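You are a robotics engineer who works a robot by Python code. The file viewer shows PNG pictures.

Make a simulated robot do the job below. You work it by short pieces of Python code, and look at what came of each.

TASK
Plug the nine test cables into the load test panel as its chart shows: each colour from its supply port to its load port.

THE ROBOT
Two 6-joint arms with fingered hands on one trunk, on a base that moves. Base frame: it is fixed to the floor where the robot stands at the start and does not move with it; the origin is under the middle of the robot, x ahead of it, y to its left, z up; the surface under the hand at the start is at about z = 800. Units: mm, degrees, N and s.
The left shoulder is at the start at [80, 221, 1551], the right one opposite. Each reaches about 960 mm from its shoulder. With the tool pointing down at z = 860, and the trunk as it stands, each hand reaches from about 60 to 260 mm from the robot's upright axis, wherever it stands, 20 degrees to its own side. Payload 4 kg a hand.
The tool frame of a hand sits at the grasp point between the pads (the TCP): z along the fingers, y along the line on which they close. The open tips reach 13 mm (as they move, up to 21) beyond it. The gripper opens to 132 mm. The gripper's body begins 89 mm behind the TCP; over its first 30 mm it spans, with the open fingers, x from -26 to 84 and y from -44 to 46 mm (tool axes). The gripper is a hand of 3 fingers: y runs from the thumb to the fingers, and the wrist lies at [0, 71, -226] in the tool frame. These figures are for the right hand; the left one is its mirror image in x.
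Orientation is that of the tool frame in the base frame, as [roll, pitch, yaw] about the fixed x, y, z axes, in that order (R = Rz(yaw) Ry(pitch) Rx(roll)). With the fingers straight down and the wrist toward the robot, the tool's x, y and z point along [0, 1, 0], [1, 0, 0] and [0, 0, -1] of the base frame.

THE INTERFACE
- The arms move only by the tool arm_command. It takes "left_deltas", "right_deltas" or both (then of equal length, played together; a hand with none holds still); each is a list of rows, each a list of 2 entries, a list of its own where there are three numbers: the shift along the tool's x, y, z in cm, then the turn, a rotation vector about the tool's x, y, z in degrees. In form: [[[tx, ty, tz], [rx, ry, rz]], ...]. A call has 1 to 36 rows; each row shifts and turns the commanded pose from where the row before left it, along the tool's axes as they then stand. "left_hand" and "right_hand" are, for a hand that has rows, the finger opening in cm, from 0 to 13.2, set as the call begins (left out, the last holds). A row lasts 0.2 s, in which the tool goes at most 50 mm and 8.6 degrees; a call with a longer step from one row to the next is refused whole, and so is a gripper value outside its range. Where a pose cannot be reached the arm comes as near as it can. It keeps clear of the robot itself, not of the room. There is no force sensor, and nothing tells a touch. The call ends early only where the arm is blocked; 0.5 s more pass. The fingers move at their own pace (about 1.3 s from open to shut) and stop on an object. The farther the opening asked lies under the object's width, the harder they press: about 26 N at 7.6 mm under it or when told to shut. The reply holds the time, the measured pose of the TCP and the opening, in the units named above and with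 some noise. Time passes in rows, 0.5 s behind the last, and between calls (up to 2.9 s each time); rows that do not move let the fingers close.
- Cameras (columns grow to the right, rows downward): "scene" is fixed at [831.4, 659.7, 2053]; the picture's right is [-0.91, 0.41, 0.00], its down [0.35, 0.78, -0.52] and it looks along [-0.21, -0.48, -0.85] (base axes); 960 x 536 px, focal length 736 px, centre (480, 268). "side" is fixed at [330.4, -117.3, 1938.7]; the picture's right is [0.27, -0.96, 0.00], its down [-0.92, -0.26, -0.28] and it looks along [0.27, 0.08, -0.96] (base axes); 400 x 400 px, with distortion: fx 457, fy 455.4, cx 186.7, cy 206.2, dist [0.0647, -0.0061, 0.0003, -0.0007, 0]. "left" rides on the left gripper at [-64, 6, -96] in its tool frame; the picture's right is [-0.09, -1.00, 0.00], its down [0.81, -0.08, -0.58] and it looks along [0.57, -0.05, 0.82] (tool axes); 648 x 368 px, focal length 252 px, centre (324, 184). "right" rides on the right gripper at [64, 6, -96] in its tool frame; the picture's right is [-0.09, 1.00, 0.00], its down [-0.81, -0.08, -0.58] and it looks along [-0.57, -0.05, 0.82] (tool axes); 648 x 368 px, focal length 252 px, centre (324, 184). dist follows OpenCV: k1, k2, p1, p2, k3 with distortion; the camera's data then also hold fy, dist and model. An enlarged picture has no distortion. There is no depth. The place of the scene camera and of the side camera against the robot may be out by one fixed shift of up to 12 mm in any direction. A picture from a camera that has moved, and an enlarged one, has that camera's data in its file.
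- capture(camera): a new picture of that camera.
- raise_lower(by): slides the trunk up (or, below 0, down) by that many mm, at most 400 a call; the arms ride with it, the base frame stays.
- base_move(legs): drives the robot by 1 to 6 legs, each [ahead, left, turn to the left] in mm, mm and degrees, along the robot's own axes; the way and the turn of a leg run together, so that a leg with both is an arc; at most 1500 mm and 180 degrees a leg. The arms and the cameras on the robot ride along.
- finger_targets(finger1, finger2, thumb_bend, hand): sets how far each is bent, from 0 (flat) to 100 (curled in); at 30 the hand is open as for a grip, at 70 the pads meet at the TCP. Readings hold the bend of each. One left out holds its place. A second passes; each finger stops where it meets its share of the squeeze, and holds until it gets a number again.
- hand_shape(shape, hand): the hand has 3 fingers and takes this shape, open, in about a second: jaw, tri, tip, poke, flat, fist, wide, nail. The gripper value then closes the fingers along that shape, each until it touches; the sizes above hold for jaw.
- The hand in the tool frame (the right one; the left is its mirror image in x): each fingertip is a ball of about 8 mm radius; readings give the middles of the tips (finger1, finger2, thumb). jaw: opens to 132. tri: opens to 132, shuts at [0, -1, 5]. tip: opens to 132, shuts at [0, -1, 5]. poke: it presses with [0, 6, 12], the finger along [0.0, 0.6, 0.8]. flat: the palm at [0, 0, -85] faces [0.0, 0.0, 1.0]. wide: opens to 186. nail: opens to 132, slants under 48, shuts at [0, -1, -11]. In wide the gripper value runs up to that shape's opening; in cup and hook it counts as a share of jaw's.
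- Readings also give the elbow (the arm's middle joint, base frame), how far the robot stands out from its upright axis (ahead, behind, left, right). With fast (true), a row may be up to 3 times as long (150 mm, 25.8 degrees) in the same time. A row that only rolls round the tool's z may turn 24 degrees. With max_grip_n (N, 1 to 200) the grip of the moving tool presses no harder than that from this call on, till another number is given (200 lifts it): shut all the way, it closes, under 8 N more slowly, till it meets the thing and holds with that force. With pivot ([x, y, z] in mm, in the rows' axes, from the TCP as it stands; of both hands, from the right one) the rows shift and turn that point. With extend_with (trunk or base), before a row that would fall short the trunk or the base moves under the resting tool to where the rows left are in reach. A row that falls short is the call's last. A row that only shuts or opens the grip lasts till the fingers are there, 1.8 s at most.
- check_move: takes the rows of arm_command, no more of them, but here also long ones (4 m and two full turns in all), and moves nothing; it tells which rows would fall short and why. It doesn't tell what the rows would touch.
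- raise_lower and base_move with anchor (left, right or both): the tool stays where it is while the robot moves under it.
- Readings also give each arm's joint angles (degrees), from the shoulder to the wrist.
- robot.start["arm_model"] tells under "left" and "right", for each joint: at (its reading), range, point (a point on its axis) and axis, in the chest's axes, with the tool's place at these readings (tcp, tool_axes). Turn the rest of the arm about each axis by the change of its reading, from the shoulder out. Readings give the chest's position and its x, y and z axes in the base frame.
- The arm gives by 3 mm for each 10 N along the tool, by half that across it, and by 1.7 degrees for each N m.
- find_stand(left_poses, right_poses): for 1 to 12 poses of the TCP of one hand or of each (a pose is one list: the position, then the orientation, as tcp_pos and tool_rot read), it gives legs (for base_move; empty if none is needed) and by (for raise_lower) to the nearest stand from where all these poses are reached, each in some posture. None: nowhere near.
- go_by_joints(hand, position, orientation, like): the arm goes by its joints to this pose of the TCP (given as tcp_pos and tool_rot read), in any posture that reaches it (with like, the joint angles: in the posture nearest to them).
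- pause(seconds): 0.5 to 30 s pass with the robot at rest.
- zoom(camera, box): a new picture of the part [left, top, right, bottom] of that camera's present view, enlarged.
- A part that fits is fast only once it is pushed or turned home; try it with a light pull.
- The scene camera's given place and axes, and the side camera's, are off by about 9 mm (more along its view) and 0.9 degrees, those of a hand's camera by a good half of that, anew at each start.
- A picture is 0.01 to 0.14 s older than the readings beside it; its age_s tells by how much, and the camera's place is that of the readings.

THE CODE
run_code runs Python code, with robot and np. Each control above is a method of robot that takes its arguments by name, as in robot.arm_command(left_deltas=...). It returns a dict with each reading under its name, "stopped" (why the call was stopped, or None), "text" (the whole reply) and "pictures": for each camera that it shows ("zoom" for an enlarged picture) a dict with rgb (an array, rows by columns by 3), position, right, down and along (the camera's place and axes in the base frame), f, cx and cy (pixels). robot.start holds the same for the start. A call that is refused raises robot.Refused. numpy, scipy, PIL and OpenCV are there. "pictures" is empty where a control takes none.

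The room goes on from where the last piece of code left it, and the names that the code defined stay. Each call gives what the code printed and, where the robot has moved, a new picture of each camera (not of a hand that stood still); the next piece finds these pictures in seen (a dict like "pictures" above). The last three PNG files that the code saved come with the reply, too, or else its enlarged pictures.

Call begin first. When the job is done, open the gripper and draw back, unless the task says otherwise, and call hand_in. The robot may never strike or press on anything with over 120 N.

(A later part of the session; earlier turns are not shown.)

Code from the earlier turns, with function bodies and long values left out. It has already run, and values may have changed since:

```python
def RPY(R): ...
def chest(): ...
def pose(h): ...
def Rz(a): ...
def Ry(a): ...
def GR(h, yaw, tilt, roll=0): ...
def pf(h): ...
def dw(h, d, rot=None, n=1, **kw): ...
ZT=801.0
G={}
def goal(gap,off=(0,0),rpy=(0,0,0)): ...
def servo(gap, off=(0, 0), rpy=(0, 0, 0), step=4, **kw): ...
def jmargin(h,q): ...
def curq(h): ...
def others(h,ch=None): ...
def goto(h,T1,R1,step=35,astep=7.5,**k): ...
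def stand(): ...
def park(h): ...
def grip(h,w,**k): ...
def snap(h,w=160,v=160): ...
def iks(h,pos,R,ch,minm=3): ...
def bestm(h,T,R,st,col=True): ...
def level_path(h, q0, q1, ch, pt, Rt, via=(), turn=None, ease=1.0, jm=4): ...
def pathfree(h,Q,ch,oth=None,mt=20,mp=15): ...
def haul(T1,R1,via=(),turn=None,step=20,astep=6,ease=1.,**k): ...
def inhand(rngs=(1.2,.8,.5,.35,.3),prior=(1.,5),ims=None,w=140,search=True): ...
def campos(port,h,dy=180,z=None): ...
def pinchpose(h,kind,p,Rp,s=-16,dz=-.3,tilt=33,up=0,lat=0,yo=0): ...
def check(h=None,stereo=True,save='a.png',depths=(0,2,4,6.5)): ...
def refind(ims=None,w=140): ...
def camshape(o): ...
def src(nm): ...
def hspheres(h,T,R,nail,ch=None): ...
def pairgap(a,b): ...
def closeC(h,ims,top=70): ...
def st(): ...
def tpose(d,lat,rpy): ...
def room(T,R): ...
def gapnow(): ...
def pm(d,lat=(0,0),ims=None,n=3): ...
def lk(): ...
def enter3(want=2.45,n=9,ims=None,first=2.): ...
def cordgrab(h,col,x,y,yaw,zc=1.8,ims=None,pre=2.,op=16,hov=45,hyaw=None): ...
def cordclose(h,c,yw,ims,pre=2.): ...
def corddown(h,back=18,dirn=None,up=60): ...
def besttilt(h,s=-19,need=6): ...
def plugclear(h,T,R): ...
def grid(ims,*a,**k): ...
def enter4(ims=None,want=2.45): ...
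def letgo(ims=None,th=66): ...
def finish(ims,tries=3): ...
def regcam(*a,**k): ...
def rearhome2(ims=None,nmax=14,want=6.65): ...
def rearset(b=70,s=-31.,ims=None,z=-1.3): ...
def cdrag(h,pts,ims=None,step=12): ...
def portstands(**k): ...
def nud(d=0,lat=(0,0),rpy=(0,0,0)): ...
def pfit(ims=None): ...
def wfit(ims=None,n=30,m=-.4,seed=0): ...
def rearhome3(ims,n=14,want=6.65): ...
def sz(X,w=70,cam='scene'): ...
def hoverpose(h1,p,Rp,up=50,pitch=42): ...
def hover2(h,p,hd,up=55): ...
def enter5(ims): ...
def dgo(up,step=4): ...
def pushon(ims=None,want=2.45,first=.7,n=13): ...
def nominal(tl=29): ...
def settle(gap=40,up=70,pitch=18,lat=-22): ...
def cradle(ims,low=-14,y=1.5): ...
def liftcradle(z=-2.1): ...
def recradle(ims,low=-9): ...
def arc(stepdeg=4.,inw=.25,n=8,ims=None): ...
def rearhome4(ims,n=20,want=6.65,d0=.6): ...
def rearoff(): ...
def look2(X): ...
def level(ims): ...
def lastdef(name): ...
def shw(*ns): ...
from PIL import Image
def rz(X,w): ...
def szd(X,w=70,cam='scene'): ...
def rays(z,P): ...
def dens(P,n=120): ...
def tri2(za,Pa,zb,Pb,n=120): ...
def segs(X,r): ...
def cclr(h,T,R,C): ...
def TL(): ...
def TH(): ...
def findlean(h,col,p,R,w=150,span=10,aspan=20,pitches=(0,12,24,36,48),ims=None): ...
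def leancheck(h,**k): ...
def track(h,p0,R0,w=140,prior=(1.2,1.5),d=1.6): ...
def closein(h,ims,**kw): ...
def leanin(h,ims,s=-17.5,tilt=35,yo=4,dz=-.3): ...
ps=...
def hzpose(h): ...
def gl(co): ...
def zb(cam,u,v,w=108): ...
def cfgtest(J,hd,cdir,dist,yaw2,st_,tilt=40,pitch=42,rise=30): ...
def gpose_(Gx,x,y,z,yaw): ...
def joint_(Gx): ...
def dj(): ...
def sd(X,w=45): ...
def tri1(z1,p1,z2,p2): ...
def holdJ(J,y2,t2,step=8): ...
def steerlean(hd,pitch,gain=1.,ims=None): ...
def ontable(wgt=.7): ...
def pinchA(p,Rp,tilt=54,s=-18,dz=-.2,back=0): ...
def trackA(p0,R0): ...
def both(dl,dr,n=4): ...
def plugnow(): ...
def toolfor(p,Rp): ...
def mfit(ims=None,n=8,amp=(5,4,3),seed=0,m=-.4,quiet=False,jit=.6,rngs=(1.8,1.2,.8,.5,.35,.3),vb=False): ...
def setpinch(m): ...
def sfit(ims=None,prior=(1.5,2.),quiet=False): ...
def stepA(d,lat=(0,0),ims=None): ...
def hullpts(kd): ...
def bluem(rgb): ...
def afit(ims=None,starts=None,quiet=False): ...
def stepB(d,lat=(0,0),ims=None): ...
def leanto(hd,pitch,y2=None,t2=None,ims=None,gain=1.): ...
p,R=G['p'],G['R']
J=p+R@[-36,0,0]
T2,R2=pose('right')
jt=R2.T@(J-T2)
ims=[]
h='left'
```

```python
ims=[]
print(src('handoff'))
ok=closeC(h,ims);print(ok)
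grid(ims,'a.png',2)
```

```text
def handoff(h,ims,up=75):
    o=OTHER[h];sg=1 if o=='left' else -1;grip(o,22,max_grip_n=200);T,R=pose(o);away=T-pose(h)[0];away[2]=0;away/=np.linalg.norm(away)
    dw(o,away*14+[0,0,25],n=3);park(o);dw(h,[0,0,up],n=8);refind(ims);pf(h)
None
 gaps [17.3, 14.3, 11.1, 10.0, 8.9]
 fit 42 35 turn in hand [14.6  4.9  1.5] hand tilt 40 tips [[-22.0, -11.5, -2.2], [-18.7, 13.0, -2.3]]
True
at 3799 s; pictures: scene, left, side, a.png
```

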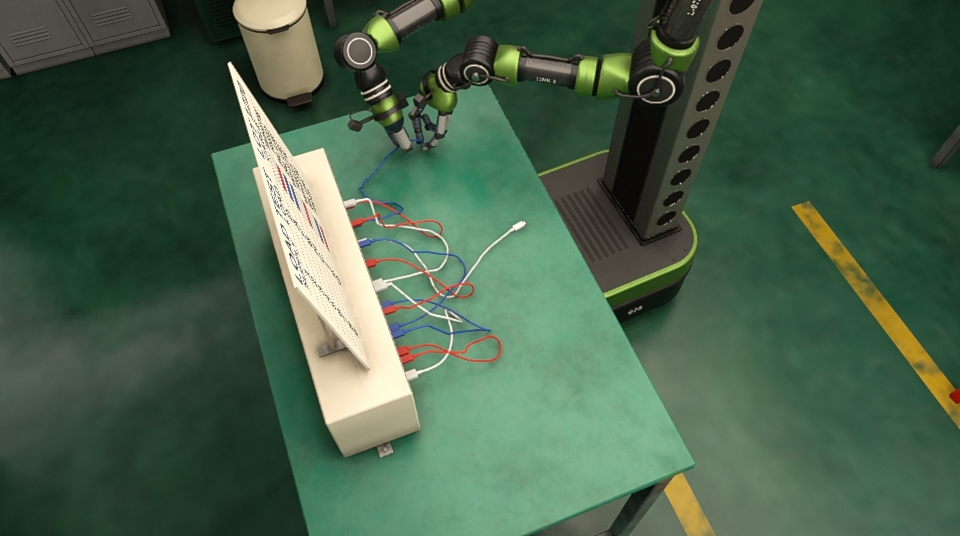

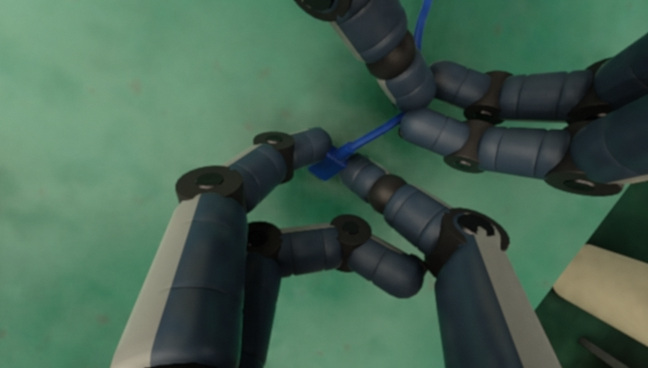

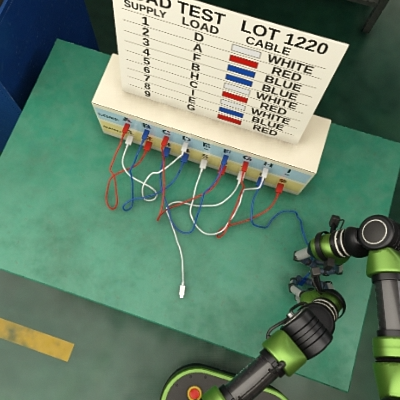

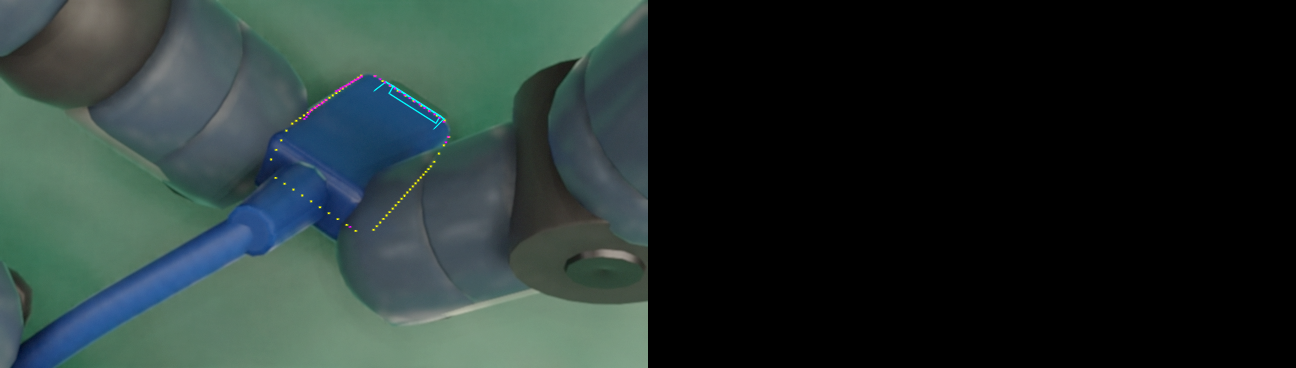

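```python
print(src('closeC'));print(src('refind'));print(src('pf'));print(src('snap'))
ims=[]
refind(ims);pf(h)
grid(ims,'a.png',2)
```

```text
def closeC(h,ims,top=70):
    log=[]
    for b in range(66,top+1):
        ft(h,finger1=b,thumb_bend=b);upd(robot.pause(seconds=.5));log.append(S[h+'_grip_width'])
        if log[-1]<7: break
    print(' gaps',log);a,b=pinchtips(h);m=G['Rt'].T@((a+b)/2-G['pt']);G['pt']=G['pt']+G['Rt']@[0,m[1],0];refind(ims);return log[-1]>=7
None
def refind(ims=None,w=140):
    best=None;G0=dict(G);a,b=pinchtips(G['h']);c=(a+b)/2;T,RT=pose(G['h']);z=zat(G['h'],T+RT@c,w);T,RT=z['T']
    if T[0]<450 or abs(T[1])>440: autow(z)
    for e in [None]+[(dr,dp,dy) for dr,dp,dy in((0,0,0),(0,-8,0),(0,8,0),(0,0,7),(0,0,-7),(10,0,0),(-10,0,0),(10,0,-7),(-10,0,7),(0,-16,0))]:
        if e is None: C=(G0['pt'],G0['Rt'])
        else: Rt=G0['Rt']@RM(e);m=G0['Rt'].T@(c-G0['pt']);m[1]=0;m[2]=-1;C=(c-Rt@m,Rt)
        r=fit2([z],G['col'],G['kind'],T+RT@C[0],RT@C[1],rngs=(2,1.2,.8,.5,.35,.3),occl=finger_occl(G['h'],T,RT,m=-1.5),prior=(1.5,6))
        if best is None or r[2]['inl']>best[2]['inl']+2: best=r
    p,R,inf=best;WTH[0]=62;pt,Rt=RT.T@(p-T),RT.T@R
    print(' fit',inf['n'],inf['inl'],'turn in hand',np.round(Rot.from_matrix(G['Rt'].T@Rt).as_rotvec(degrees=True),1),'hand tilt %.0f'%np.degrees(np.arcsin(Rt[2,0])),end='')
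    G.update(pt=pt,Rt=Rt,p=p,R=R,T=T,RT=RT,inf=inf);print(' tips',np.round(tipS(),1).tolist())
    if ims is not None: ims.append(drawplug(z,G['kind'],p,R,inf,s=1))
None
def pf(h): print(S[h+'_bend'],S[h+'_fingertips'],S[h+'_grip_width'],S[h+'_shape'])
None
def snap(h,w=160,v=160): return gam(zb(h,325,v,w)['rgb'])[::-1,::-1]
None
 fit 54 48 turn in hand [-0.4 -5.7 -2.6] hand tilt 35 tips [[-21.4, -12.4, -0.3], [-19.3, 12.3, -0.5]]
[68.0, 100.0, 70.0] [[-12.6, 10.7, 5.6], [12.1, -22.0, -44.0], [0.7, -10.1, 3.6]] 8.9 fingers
at 3799 s; pictures: a.png
```

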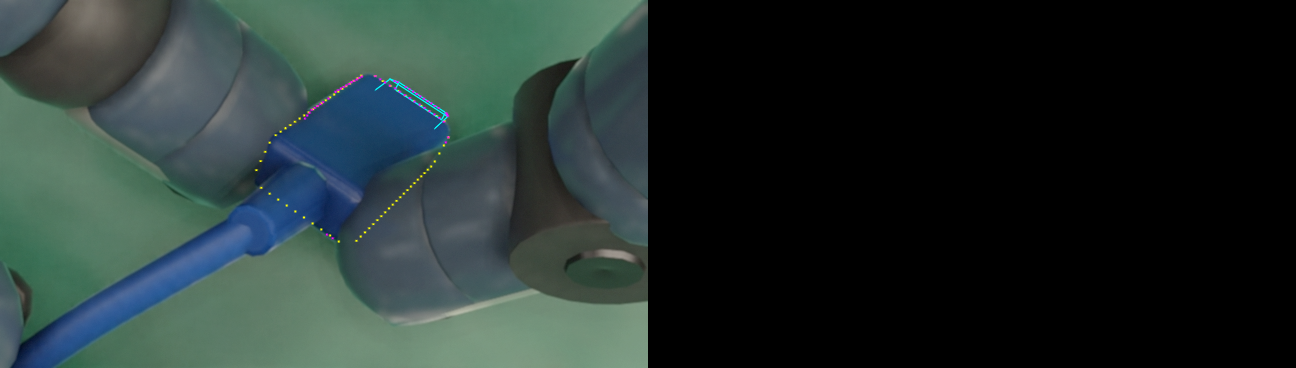

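```python
ims=[]
grip('right',13,max_grip_n=200)
T,R=pose('right');away=-R[:,0]*np.sign((pose('left')[0]-T)@R[:,0]);away[2]=0;away/=np.linalg.norm(away);print(away)
dw('right',away*10+[0,0,4],n=3)
grip('right',22)
dw('right',away*8+[0,0,30],n=4)
ims.append(snap('left',300,160))
park('right')
refind(ims);pf(h)
grid(ims,'a.png',2)
```

```text
[1.   0.06 0.  ]
 fit 52 47 turn in hand [-0.1  0.4 -0.1] hand tilt 35 tips [[-20.9, -12.3, -0.6], [-18.8, 12.4, -0.7]]
[68.0, 100.0, 70.0] [[-12.6, 10.7, 5.6], [12.1, -22.0, -44.0], [0.7, -10.1, 3.6]] 8.9 fingers
at 3811 s; pictures: scene, right, side, a.png
```

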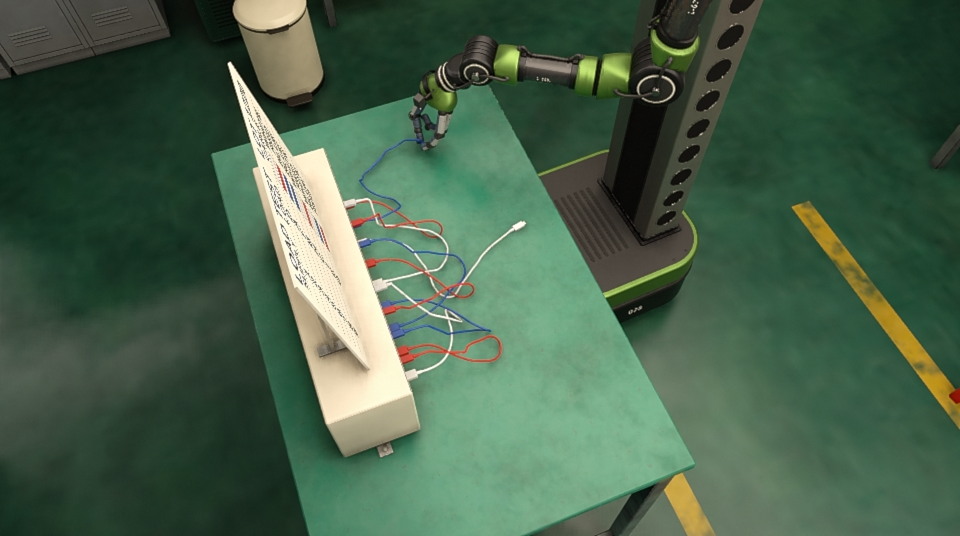

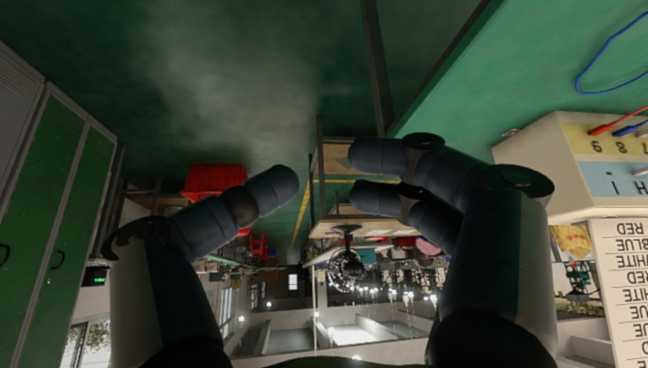

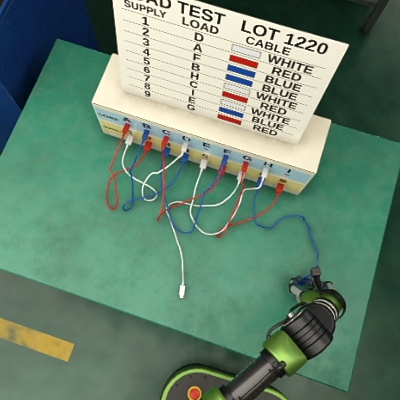

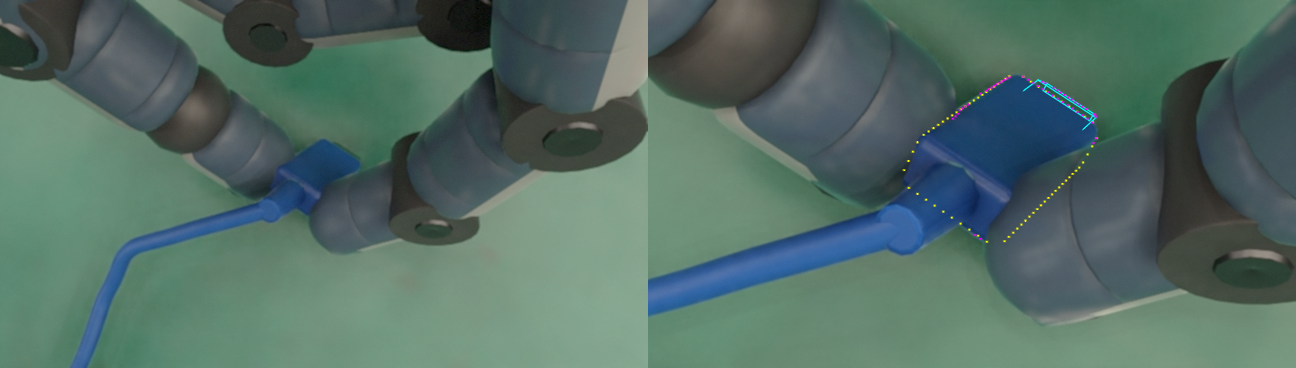

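```python
ims=[]
G['port']='E'
p,R=plugnow();print(p,RPY(R))
dw(h,[8,10,30],n=5)
p,R=plugnow()
T1,R1=toolfor([550,-330,880],Rz(160)@Ry(35))
print(check(h,T1,R1) if 'check' in globals() and callable(globals()['check']) else '')
print(bestm(h,T1,R1,tuple(stand())))
print(plugclear(h,*goal(-3)))
ps=portstands(top=10,dzs=(-60,-80,-100,-140))
for s_ in ps: print(s_)
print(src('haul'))
```

```text
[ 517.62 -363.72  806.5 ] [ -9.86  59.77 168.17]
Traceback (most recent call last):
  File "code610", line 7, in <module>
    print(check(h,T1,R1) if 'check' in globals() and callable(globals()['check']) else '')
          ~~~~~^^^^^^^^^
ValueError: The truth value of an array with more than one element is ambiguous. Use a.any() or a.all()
at 3812 s; pictures: scene, left, side
```

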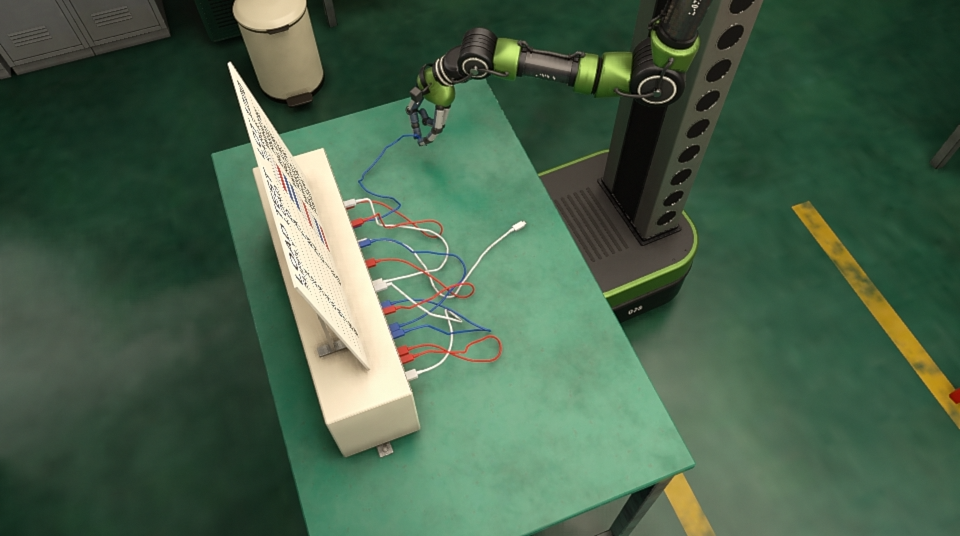

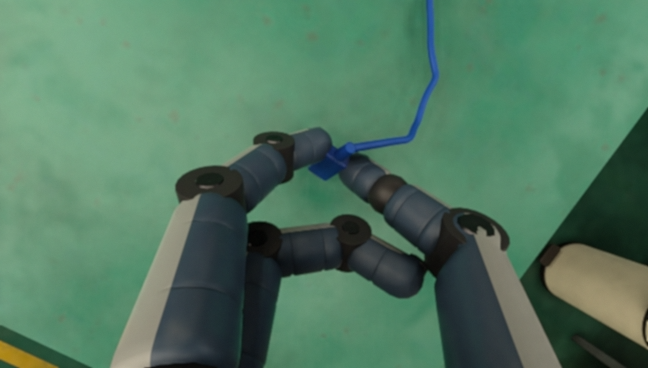

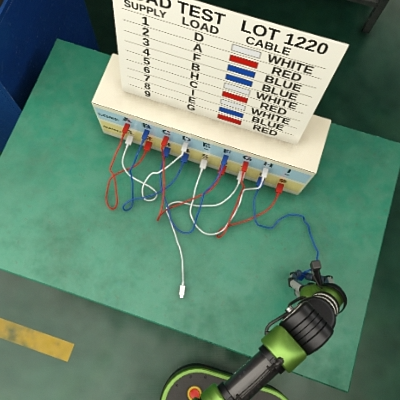

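```python
T1,R1=toolfor([550,-330,880],Rz(160)@Ry(45))
print(bestm(h,T1,R1,tuple(stand())))
print(plugclear(h,*goal(-3)))
ps=portstands(top=10,dzs=(-60,-80,-100,-140))
for s_ in ps: print(s_)
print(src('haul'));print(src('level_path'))
```

```text
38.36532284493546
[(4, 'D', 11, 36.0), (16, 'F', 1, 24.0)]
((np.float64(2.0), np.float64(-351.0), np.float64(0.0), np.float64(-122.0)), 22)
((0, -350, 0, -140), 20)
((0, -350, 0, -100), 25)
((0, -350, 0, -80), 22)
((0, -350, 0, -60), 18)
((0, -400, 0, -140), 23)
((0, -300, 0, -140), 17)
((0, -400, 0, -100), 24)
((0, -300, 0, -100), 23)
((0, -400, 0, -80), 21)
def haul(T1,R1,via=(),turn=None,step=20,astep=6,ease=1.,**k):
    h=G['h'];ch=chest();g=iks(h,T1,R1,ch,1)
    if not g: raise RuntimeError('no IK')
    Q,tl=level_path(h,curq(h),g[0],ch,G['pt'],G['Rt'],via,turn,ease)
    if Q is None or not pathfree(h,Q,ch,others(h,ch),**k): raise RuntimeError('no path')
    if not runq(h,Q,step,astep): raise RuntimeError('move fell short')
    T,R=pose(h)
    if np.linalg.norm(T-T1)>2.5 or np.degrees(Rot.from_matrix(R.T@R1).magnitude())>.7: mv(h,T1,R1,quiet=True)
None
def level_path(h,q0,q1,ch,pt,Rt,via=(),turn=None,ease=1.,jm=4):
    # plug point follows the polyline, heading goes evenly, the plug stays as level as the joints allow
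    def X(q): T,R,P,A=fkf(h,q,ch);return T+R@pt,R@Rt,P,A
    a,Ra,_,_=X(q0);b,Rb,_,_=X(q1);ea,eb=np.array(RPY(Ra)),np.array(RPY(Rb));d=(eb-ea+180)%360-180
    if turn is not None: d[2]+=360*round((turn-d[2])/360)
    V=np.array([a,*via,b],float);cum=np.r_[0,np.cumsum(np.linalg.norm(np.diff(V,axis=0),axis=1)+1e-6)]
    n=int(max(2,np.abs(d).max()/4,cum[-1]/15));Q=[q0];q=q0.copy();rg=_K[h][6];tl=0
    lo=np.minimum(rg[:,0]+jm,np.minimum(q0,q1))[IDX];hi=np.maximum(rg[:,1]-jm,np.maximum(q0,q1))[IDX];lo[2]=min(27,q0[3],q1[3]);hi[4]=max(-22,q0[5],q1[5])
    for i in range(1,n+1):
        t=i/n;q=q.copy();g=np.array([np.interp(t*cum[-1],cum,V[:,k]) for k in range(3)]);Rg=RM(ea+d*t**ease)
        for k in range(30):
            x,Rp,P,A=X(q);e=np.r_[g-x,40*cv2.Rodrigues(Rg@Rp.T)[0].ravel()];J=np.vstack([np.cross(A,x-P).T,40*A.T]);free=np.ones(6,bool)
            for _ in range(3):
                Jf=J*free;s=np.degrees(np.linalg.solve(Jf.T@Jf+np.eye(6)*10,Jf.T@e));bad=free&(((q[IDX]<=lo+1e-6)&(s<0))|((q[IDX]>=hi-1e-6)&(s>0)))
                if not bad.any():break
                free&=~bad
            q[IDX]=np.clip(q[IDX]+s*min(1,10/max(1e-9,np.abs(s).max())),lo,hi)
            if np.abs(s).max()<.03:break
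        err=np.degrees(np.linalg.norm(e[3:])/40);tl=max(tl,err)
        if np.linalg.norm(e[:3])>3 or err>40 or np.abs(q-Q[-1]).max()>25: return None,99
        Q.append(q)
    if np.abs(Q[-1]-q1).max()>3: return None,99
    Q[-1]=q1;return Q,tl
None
at 3812 s; pictures: none, as the robot has not moved
```

```python
ims=[]
T1,R1=toolfor([560,-330,880],Rz(150)@Ry(45));haul(T1,R1,step=14,astep=4)
T1,R1=toolfor([610,-300,935],Rz(70)@Ry(15));print(bestm(h,T1,R1,tuple(stand())))
haul(T1,R1,step=14,astep=4)
refind(ims);pf(h)
ims.append(sz(np.array([640,-240,850]),260,'scene'))
grid(ims[:1],'a.png',1)
```

```text
-1
Traceback (most recent call last):
  File "code612", line 4, in <module>
    haul(T1,R1,step=14,astep=4)
    ~~~~^^^^^^^^^^^^^^^^^^^^^^^
RuntimeError: no IK
at 3815 s; pictures: scene, left, side
```

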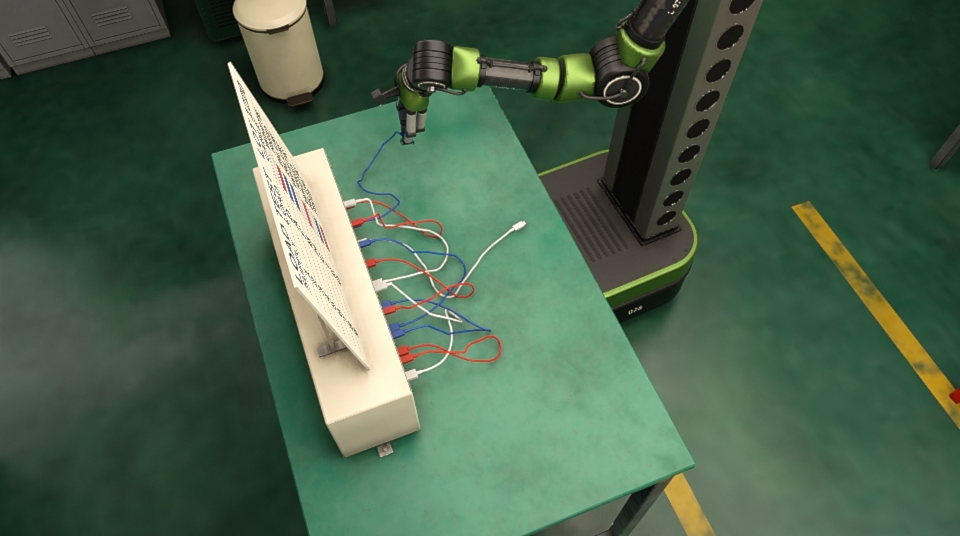

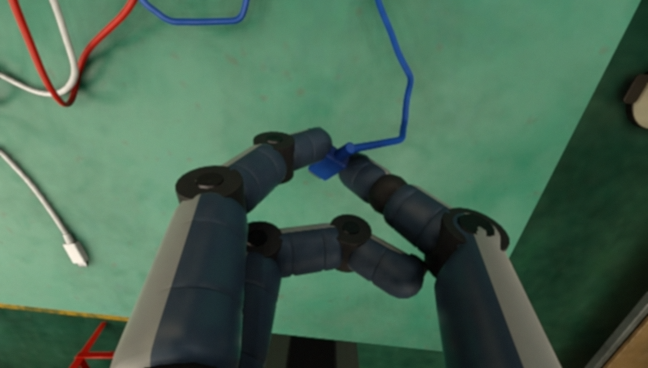

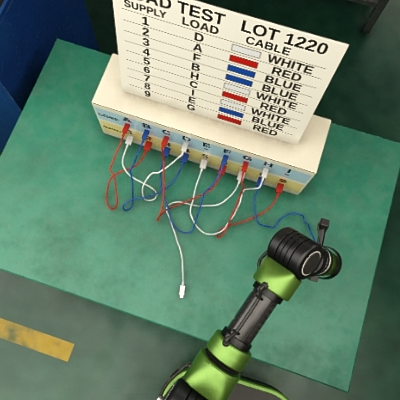

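```python
ch=chest()
for pt,hd in(([640,-230,960],0),([650,-200,965],0),([650,-150,965],-3),([620,-260,945],10),([620,-260,945],0)):
    T1,R1=toolfor(pt,Rz(hd)@Ry(5));g=iks(h,T1,R1,ch,1)
    if not g: print(pt,'no');continue
    Q,tl=level_path(h,curq(h),g[0],ch,G['pt'],G['Rt'],[[590,-310,925]],hd-150,1.)
    print(pt,hd,round(jmargin(h,g[0])),Q is not None and pathfree(h,Q,ch,others(h,ch)),tl)
```

```text
[640, -230, 960] 0 6 True 27.22097332487818
[650, -200, 965] 0 8 True 27.71383793961246
[650, -150, 965] -3 11 True 28.276662224782893
[620, -260, 945] no
[620, -260, 945] 0 6 True 26.190636628902986
at 3815 s; pictures: none, as the robot has not moved
```

```python
ims=[]
T1,R1=toolfor([650,-200,965],Rz(0)@Ry(5));haul(T1,R1,via=[[590,-310,925]],turn=-150,step=12,astep=4)
refind(ims);pf(h)
Image.fromarray(sz(np.array([660,-200,870]),200,'scene')).save('b.png')
grid(ims[:1],'a.png',1)
```

```text
fit 57 51 turn in hand [-1.  -0.7 -1.7] hand tilt 35 tips [[-21.2, -12.7, -0.1], [-19.8, 12.0, 0.2]]
[68.0, 100.0, 70.0] [[-12.6, 10.7, 5.6], [12.1, -22.0, -44.0], [0.7, -10.1, 3.6]] 8.8 fingers
at 3827 s; pictures: scene, left, side, b.png, a.png
```

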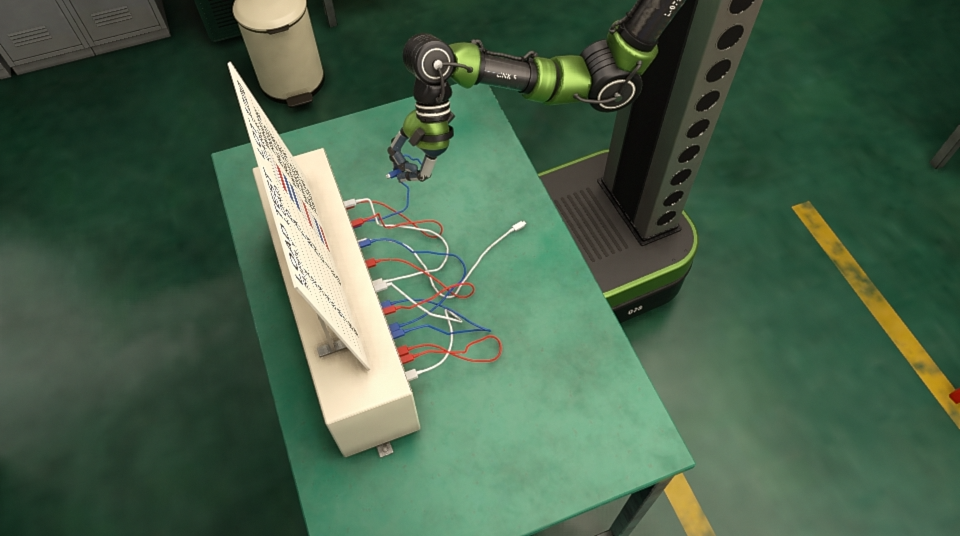

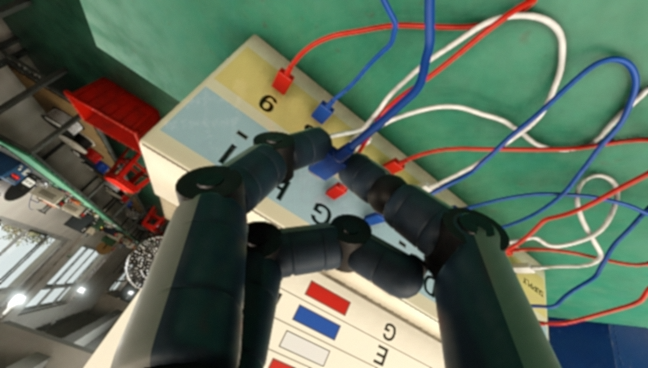

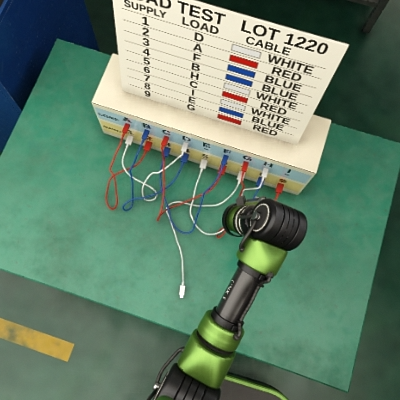

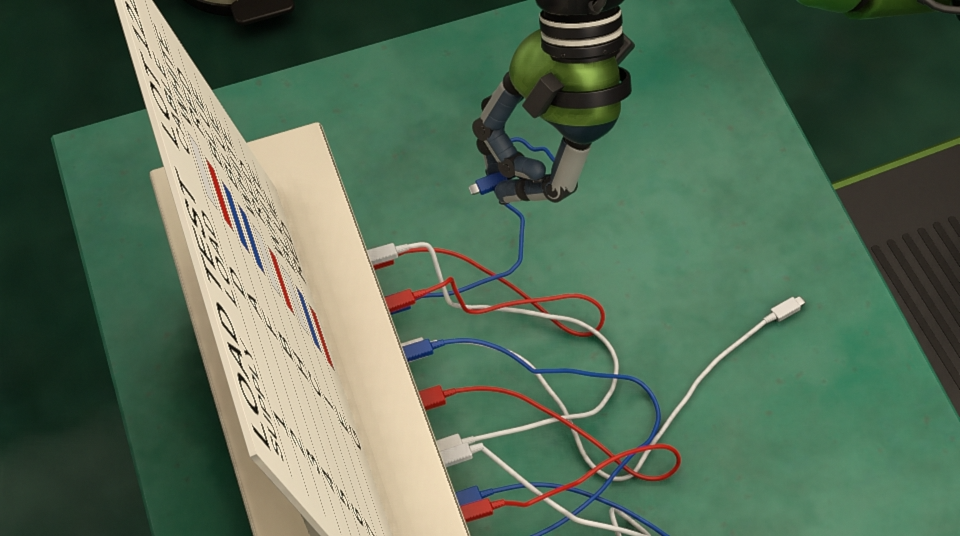

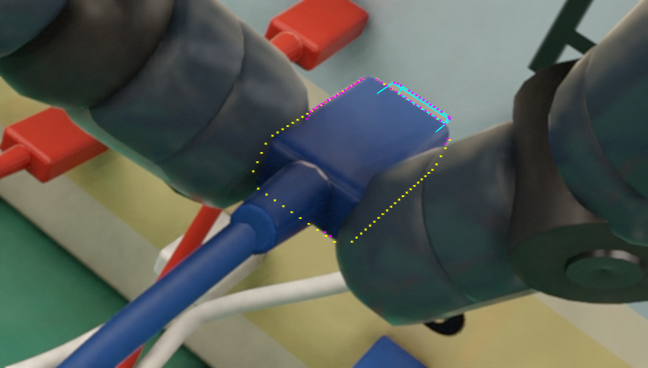

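```python
ims=[]
T1,R1=toolfor([670,-110,968],Rz(-3)@Ry(3));haul(T1,R1,turn=0,step=10,astep=4)
Image.fromarray(sz(np.array([660,-150,870]),200,'scene')).save('b.png')
refind(ims);pf(h)
grid(ims[:1],'a.png',1)
```

```text
fit 58 55 turn in hand [-0.2  0.5  0.1] hand tilt 35 tips [[-21.7, -12.9, -0.1], [-20.4, 11.9, 0.3]]
[68.0, 100.0, 70.0] [[-12.6, 10.7, 5.6], [12.1, -22.0, -44.0], [0.7, -10.1, 3.6]] 8.8 fingers
at 3830 s; pictures: scene, left, side, b.png, a.png
```

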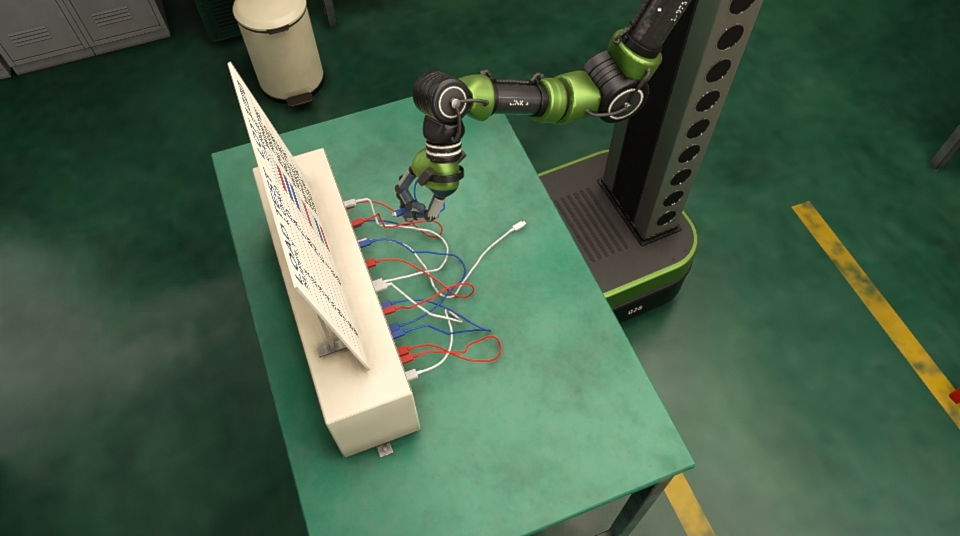

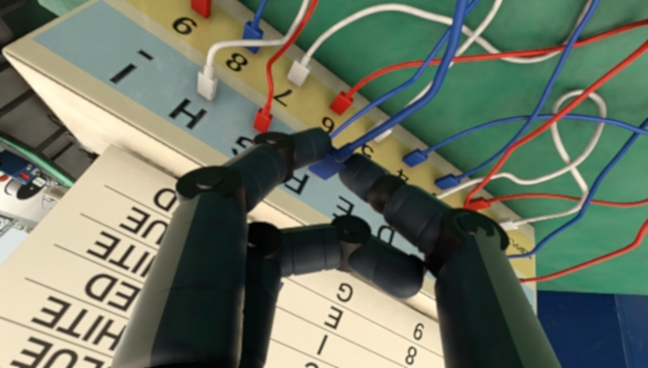

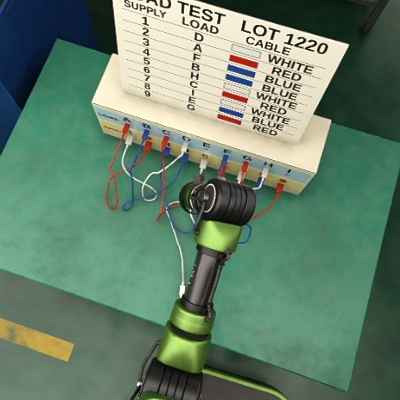

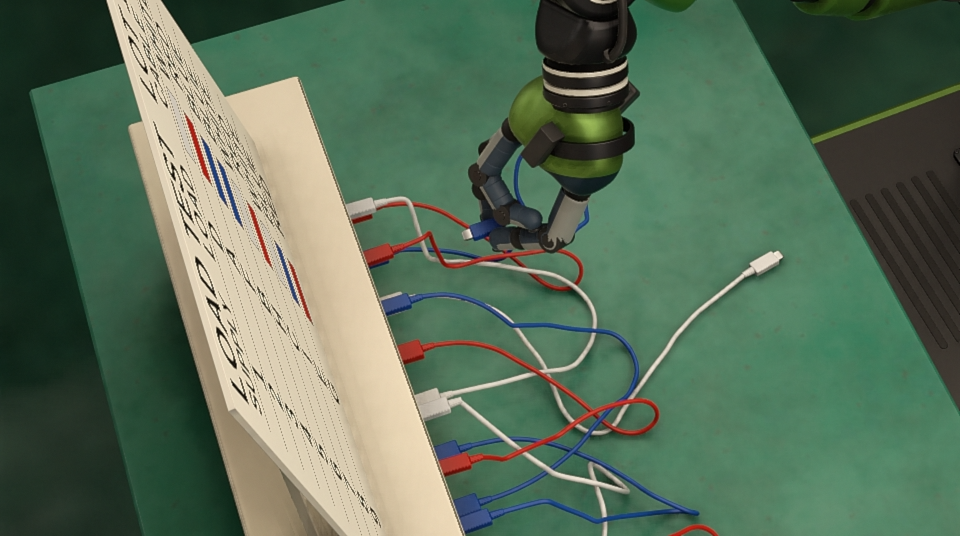

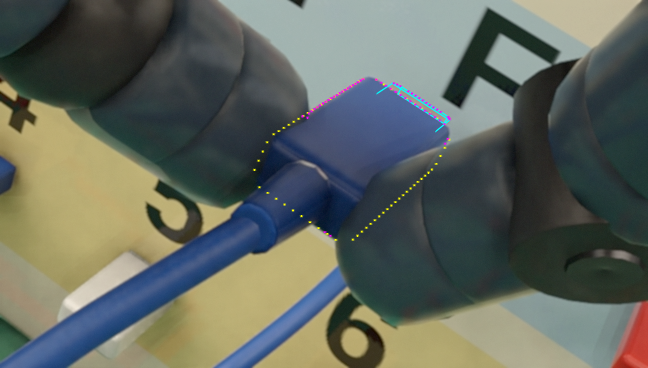

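```python
ims=[]
T,R=goal(45);haul(T+[0,0,30],R,turn=0,step=10,astep=4)
T,R=goal(40);haul(T+[0,0,4],R,turn=0,step=8,astep=4)
inhand(search=True);pf(h)
port='E'
camshape('right');goto(*campos(port,h))
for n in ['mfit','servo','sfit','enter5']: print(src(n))
Image.fromarray(sz(np.array([680,-100,870]),200,'scene')).save('b.png')
```

```text
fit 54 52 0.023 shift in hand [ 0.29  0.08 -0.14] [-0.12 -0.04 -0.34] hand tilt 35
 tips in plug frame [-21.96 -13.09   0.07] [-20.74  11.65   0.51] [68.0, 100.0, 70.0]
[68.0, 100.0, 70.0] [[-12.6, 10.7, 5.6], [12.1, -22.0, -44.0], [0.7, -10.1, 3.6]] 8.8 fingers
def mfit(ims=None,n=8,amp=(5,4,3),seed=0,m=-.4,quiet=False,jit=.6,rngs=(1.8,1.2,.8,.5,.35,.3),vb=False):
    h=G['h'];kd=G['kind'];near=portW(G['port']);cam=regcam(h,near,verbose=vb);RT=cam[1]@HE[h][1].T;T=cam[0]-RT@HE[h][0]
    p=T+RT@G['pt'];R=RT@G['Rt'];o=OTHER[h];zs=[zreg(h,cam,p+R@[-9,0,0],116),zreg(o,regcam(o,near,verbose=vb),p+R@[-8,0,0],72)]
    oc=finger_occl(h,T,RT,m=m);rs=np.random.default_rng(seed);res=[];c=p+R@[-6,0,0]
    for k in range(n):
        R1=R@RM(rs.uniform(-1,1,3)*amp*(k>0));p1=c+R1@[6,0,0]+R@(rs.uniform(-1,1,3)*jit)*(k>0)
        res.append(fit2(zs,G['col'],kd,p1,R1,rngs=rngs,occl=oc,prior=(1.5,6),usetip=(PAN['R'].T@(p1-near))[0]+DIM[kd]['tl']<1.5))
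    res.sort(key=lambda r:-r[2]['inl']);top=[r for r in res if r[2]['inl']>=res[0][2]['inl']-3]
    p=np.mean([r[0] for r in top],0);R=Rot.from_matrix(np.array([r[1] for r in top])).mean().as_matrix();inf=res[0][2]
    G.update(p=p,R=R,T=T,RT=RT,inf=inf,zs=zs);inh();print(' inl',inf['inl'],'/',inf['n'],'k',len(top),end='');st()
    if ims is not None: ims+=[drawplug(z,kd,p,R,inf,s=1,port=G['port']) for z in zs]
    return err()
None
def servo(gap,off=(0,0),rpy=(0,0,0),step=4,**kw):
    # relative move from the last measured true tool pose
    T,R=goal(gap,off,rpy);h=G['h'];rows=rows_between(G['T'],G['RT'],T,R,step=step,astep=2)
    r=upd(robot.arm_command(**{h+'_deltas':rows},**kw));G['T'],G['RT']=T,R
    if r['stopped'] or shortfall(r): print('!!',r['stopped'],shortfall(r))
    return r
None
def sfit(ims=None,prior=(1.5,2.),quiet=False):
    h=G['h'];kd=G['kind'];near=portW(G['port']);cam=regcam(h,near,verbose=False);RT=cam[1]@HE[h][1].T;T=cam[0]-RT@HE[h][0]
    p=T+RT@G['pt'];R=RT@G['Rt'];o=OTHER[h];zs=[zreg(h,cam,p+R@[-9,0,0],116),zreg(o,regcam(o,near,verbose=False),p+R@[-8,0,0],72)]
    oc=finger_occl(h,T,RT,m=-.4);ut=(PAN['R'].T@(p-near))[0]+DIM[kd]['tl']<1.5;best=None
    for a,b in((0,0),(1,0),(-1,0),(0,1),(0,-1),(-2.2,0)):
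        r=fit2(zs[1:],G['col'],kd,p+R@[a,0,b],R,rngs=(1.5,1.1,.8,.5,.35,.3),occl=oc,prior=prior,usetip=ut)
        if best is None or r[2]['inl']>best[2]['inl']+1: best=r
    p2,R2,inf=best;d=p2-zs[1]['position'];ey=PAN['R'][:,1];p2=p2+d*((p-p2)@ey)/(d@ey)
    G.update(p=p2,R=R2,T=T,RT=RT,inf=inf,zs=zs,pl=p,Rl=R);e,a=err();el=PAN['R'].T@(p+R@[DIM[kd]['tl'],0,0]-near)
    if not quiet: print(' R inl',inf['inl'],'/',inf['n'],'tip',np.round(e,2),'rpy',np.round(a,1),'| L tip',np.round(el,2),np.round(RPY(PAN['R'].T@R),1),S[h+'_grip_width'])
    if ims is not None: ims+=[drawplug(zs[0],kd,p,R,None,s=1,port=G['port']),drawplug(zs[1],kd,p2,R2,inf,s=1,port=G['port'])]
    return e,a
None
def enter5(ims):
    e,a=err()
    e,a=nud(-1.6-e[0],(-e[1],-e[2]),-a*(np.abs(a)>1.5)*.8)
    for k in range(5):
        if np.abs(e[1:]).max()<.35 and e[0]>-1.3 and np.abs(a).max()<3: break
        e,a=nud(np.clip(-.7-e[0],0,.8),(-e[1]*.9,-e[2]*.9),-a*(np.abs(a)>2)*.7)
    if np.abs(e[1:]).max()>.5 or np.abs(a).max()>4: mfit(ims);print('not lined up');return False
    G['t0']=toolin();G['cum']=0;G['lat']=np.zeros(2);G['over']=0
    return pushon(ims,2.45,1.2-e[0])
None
at 3842 s; pictures: scene, right, left, side, b.png
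```

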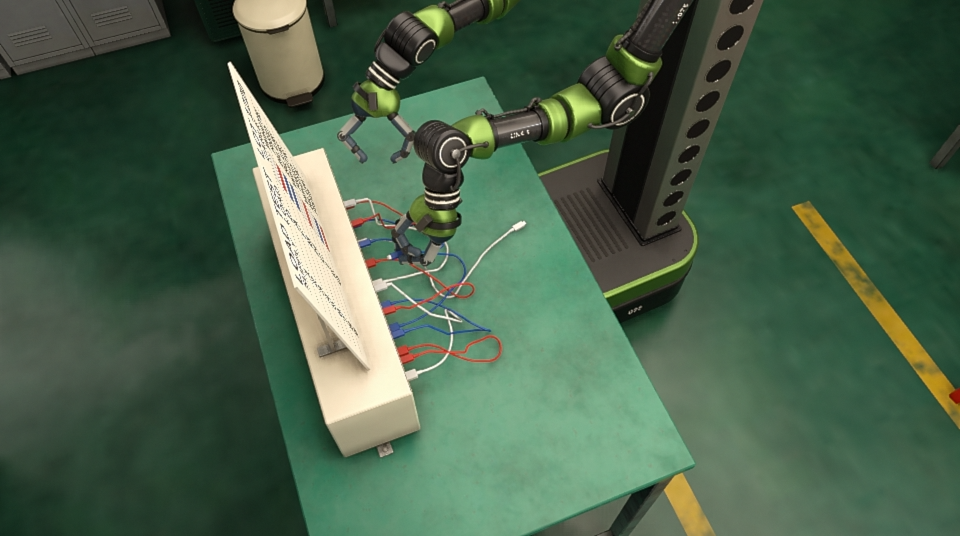

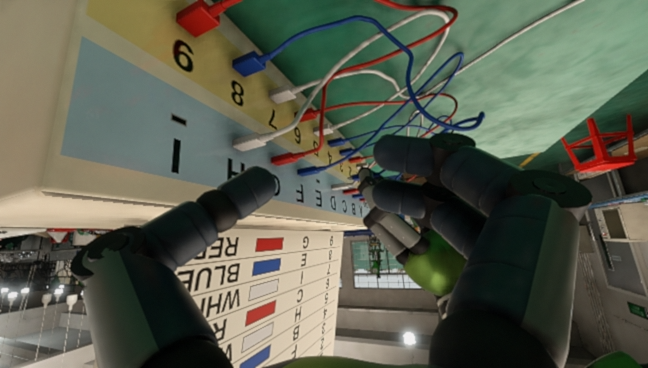

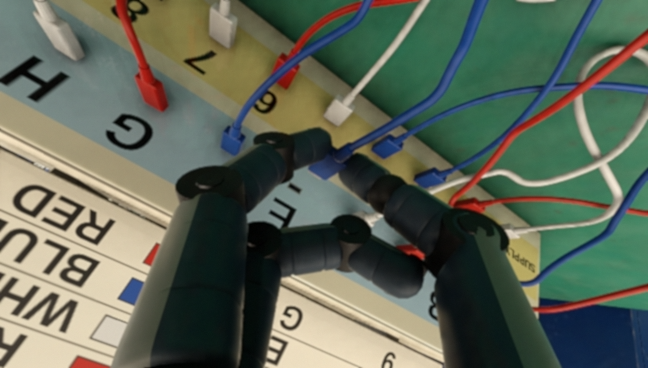

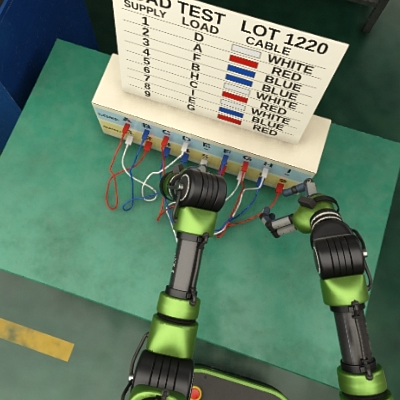

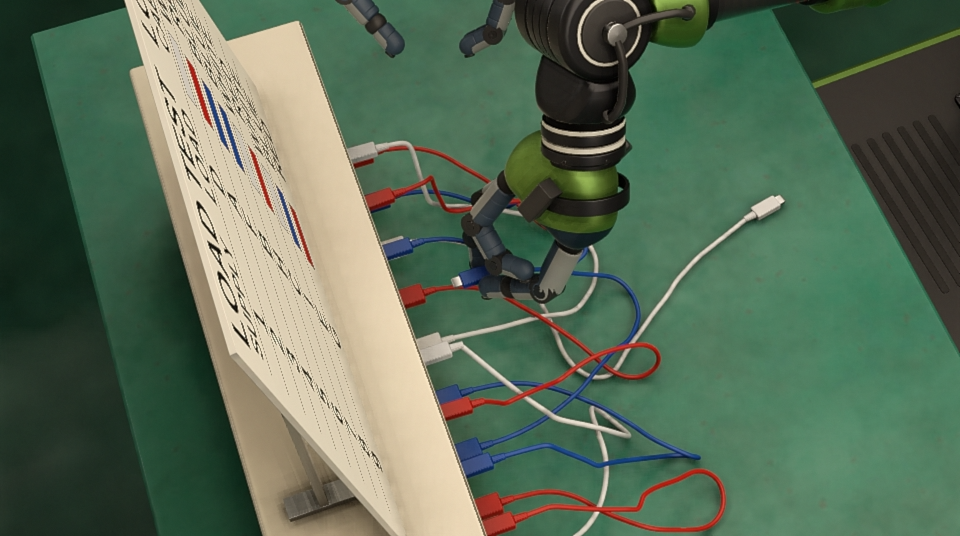

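```python
ims=[]
mfit(ims)
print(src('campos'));print(pose('right')[0])
grid(ims,'a.png',2)
```

```text
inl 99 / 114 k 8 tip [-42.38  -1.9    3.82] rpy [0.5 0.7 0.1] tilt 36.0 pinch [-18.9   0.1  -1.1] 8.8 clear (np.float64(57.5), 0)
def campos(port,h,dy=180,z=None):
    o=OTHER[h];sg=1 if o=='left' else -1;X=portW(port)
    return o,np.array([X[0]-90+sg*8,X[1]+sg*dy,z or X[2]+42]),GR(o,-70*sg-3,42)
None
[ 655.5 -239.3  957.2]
at 3842 s; pictures: a.png
```

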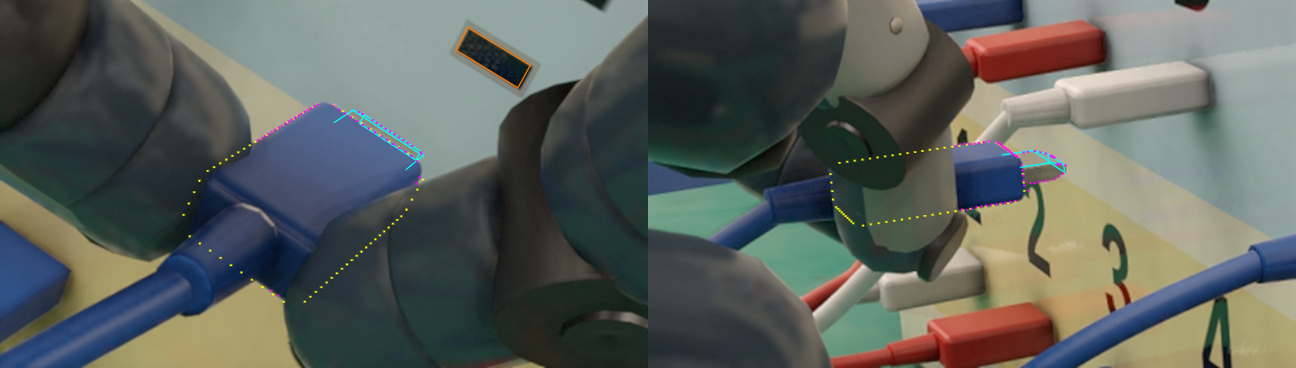

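```python
ims=[]
servo(14,off=(0,1.5));mfit()
servo(5,off=(0,.5));mfit(ims)
print(plugclear(h,*goal(-3)))
grid(ims,'a.png',2)
```

```text
inl 88 / 108 k 8 tip [-13.97  -0.4    3.05] rpy [0.4 0.5 0.6] tilt 36.6 pinch [-18.9   0.2  -1.3] 8.8 clear (np.float64(28.9), 0)
 inl 103 / 113 k 8 tip [-4.67 -0.33  0.34] rpy [-0.9 -1.4 -0.9] tilt 35.5 pinch [-19.  -0.  -1.] 8.8 clear (np.float64(20.2), 0)
[(5, 'D', 11, 36.0), (14, 'F', 1, 24.0)]
at 3846 s; pictures: scene, left, side, a.png
```

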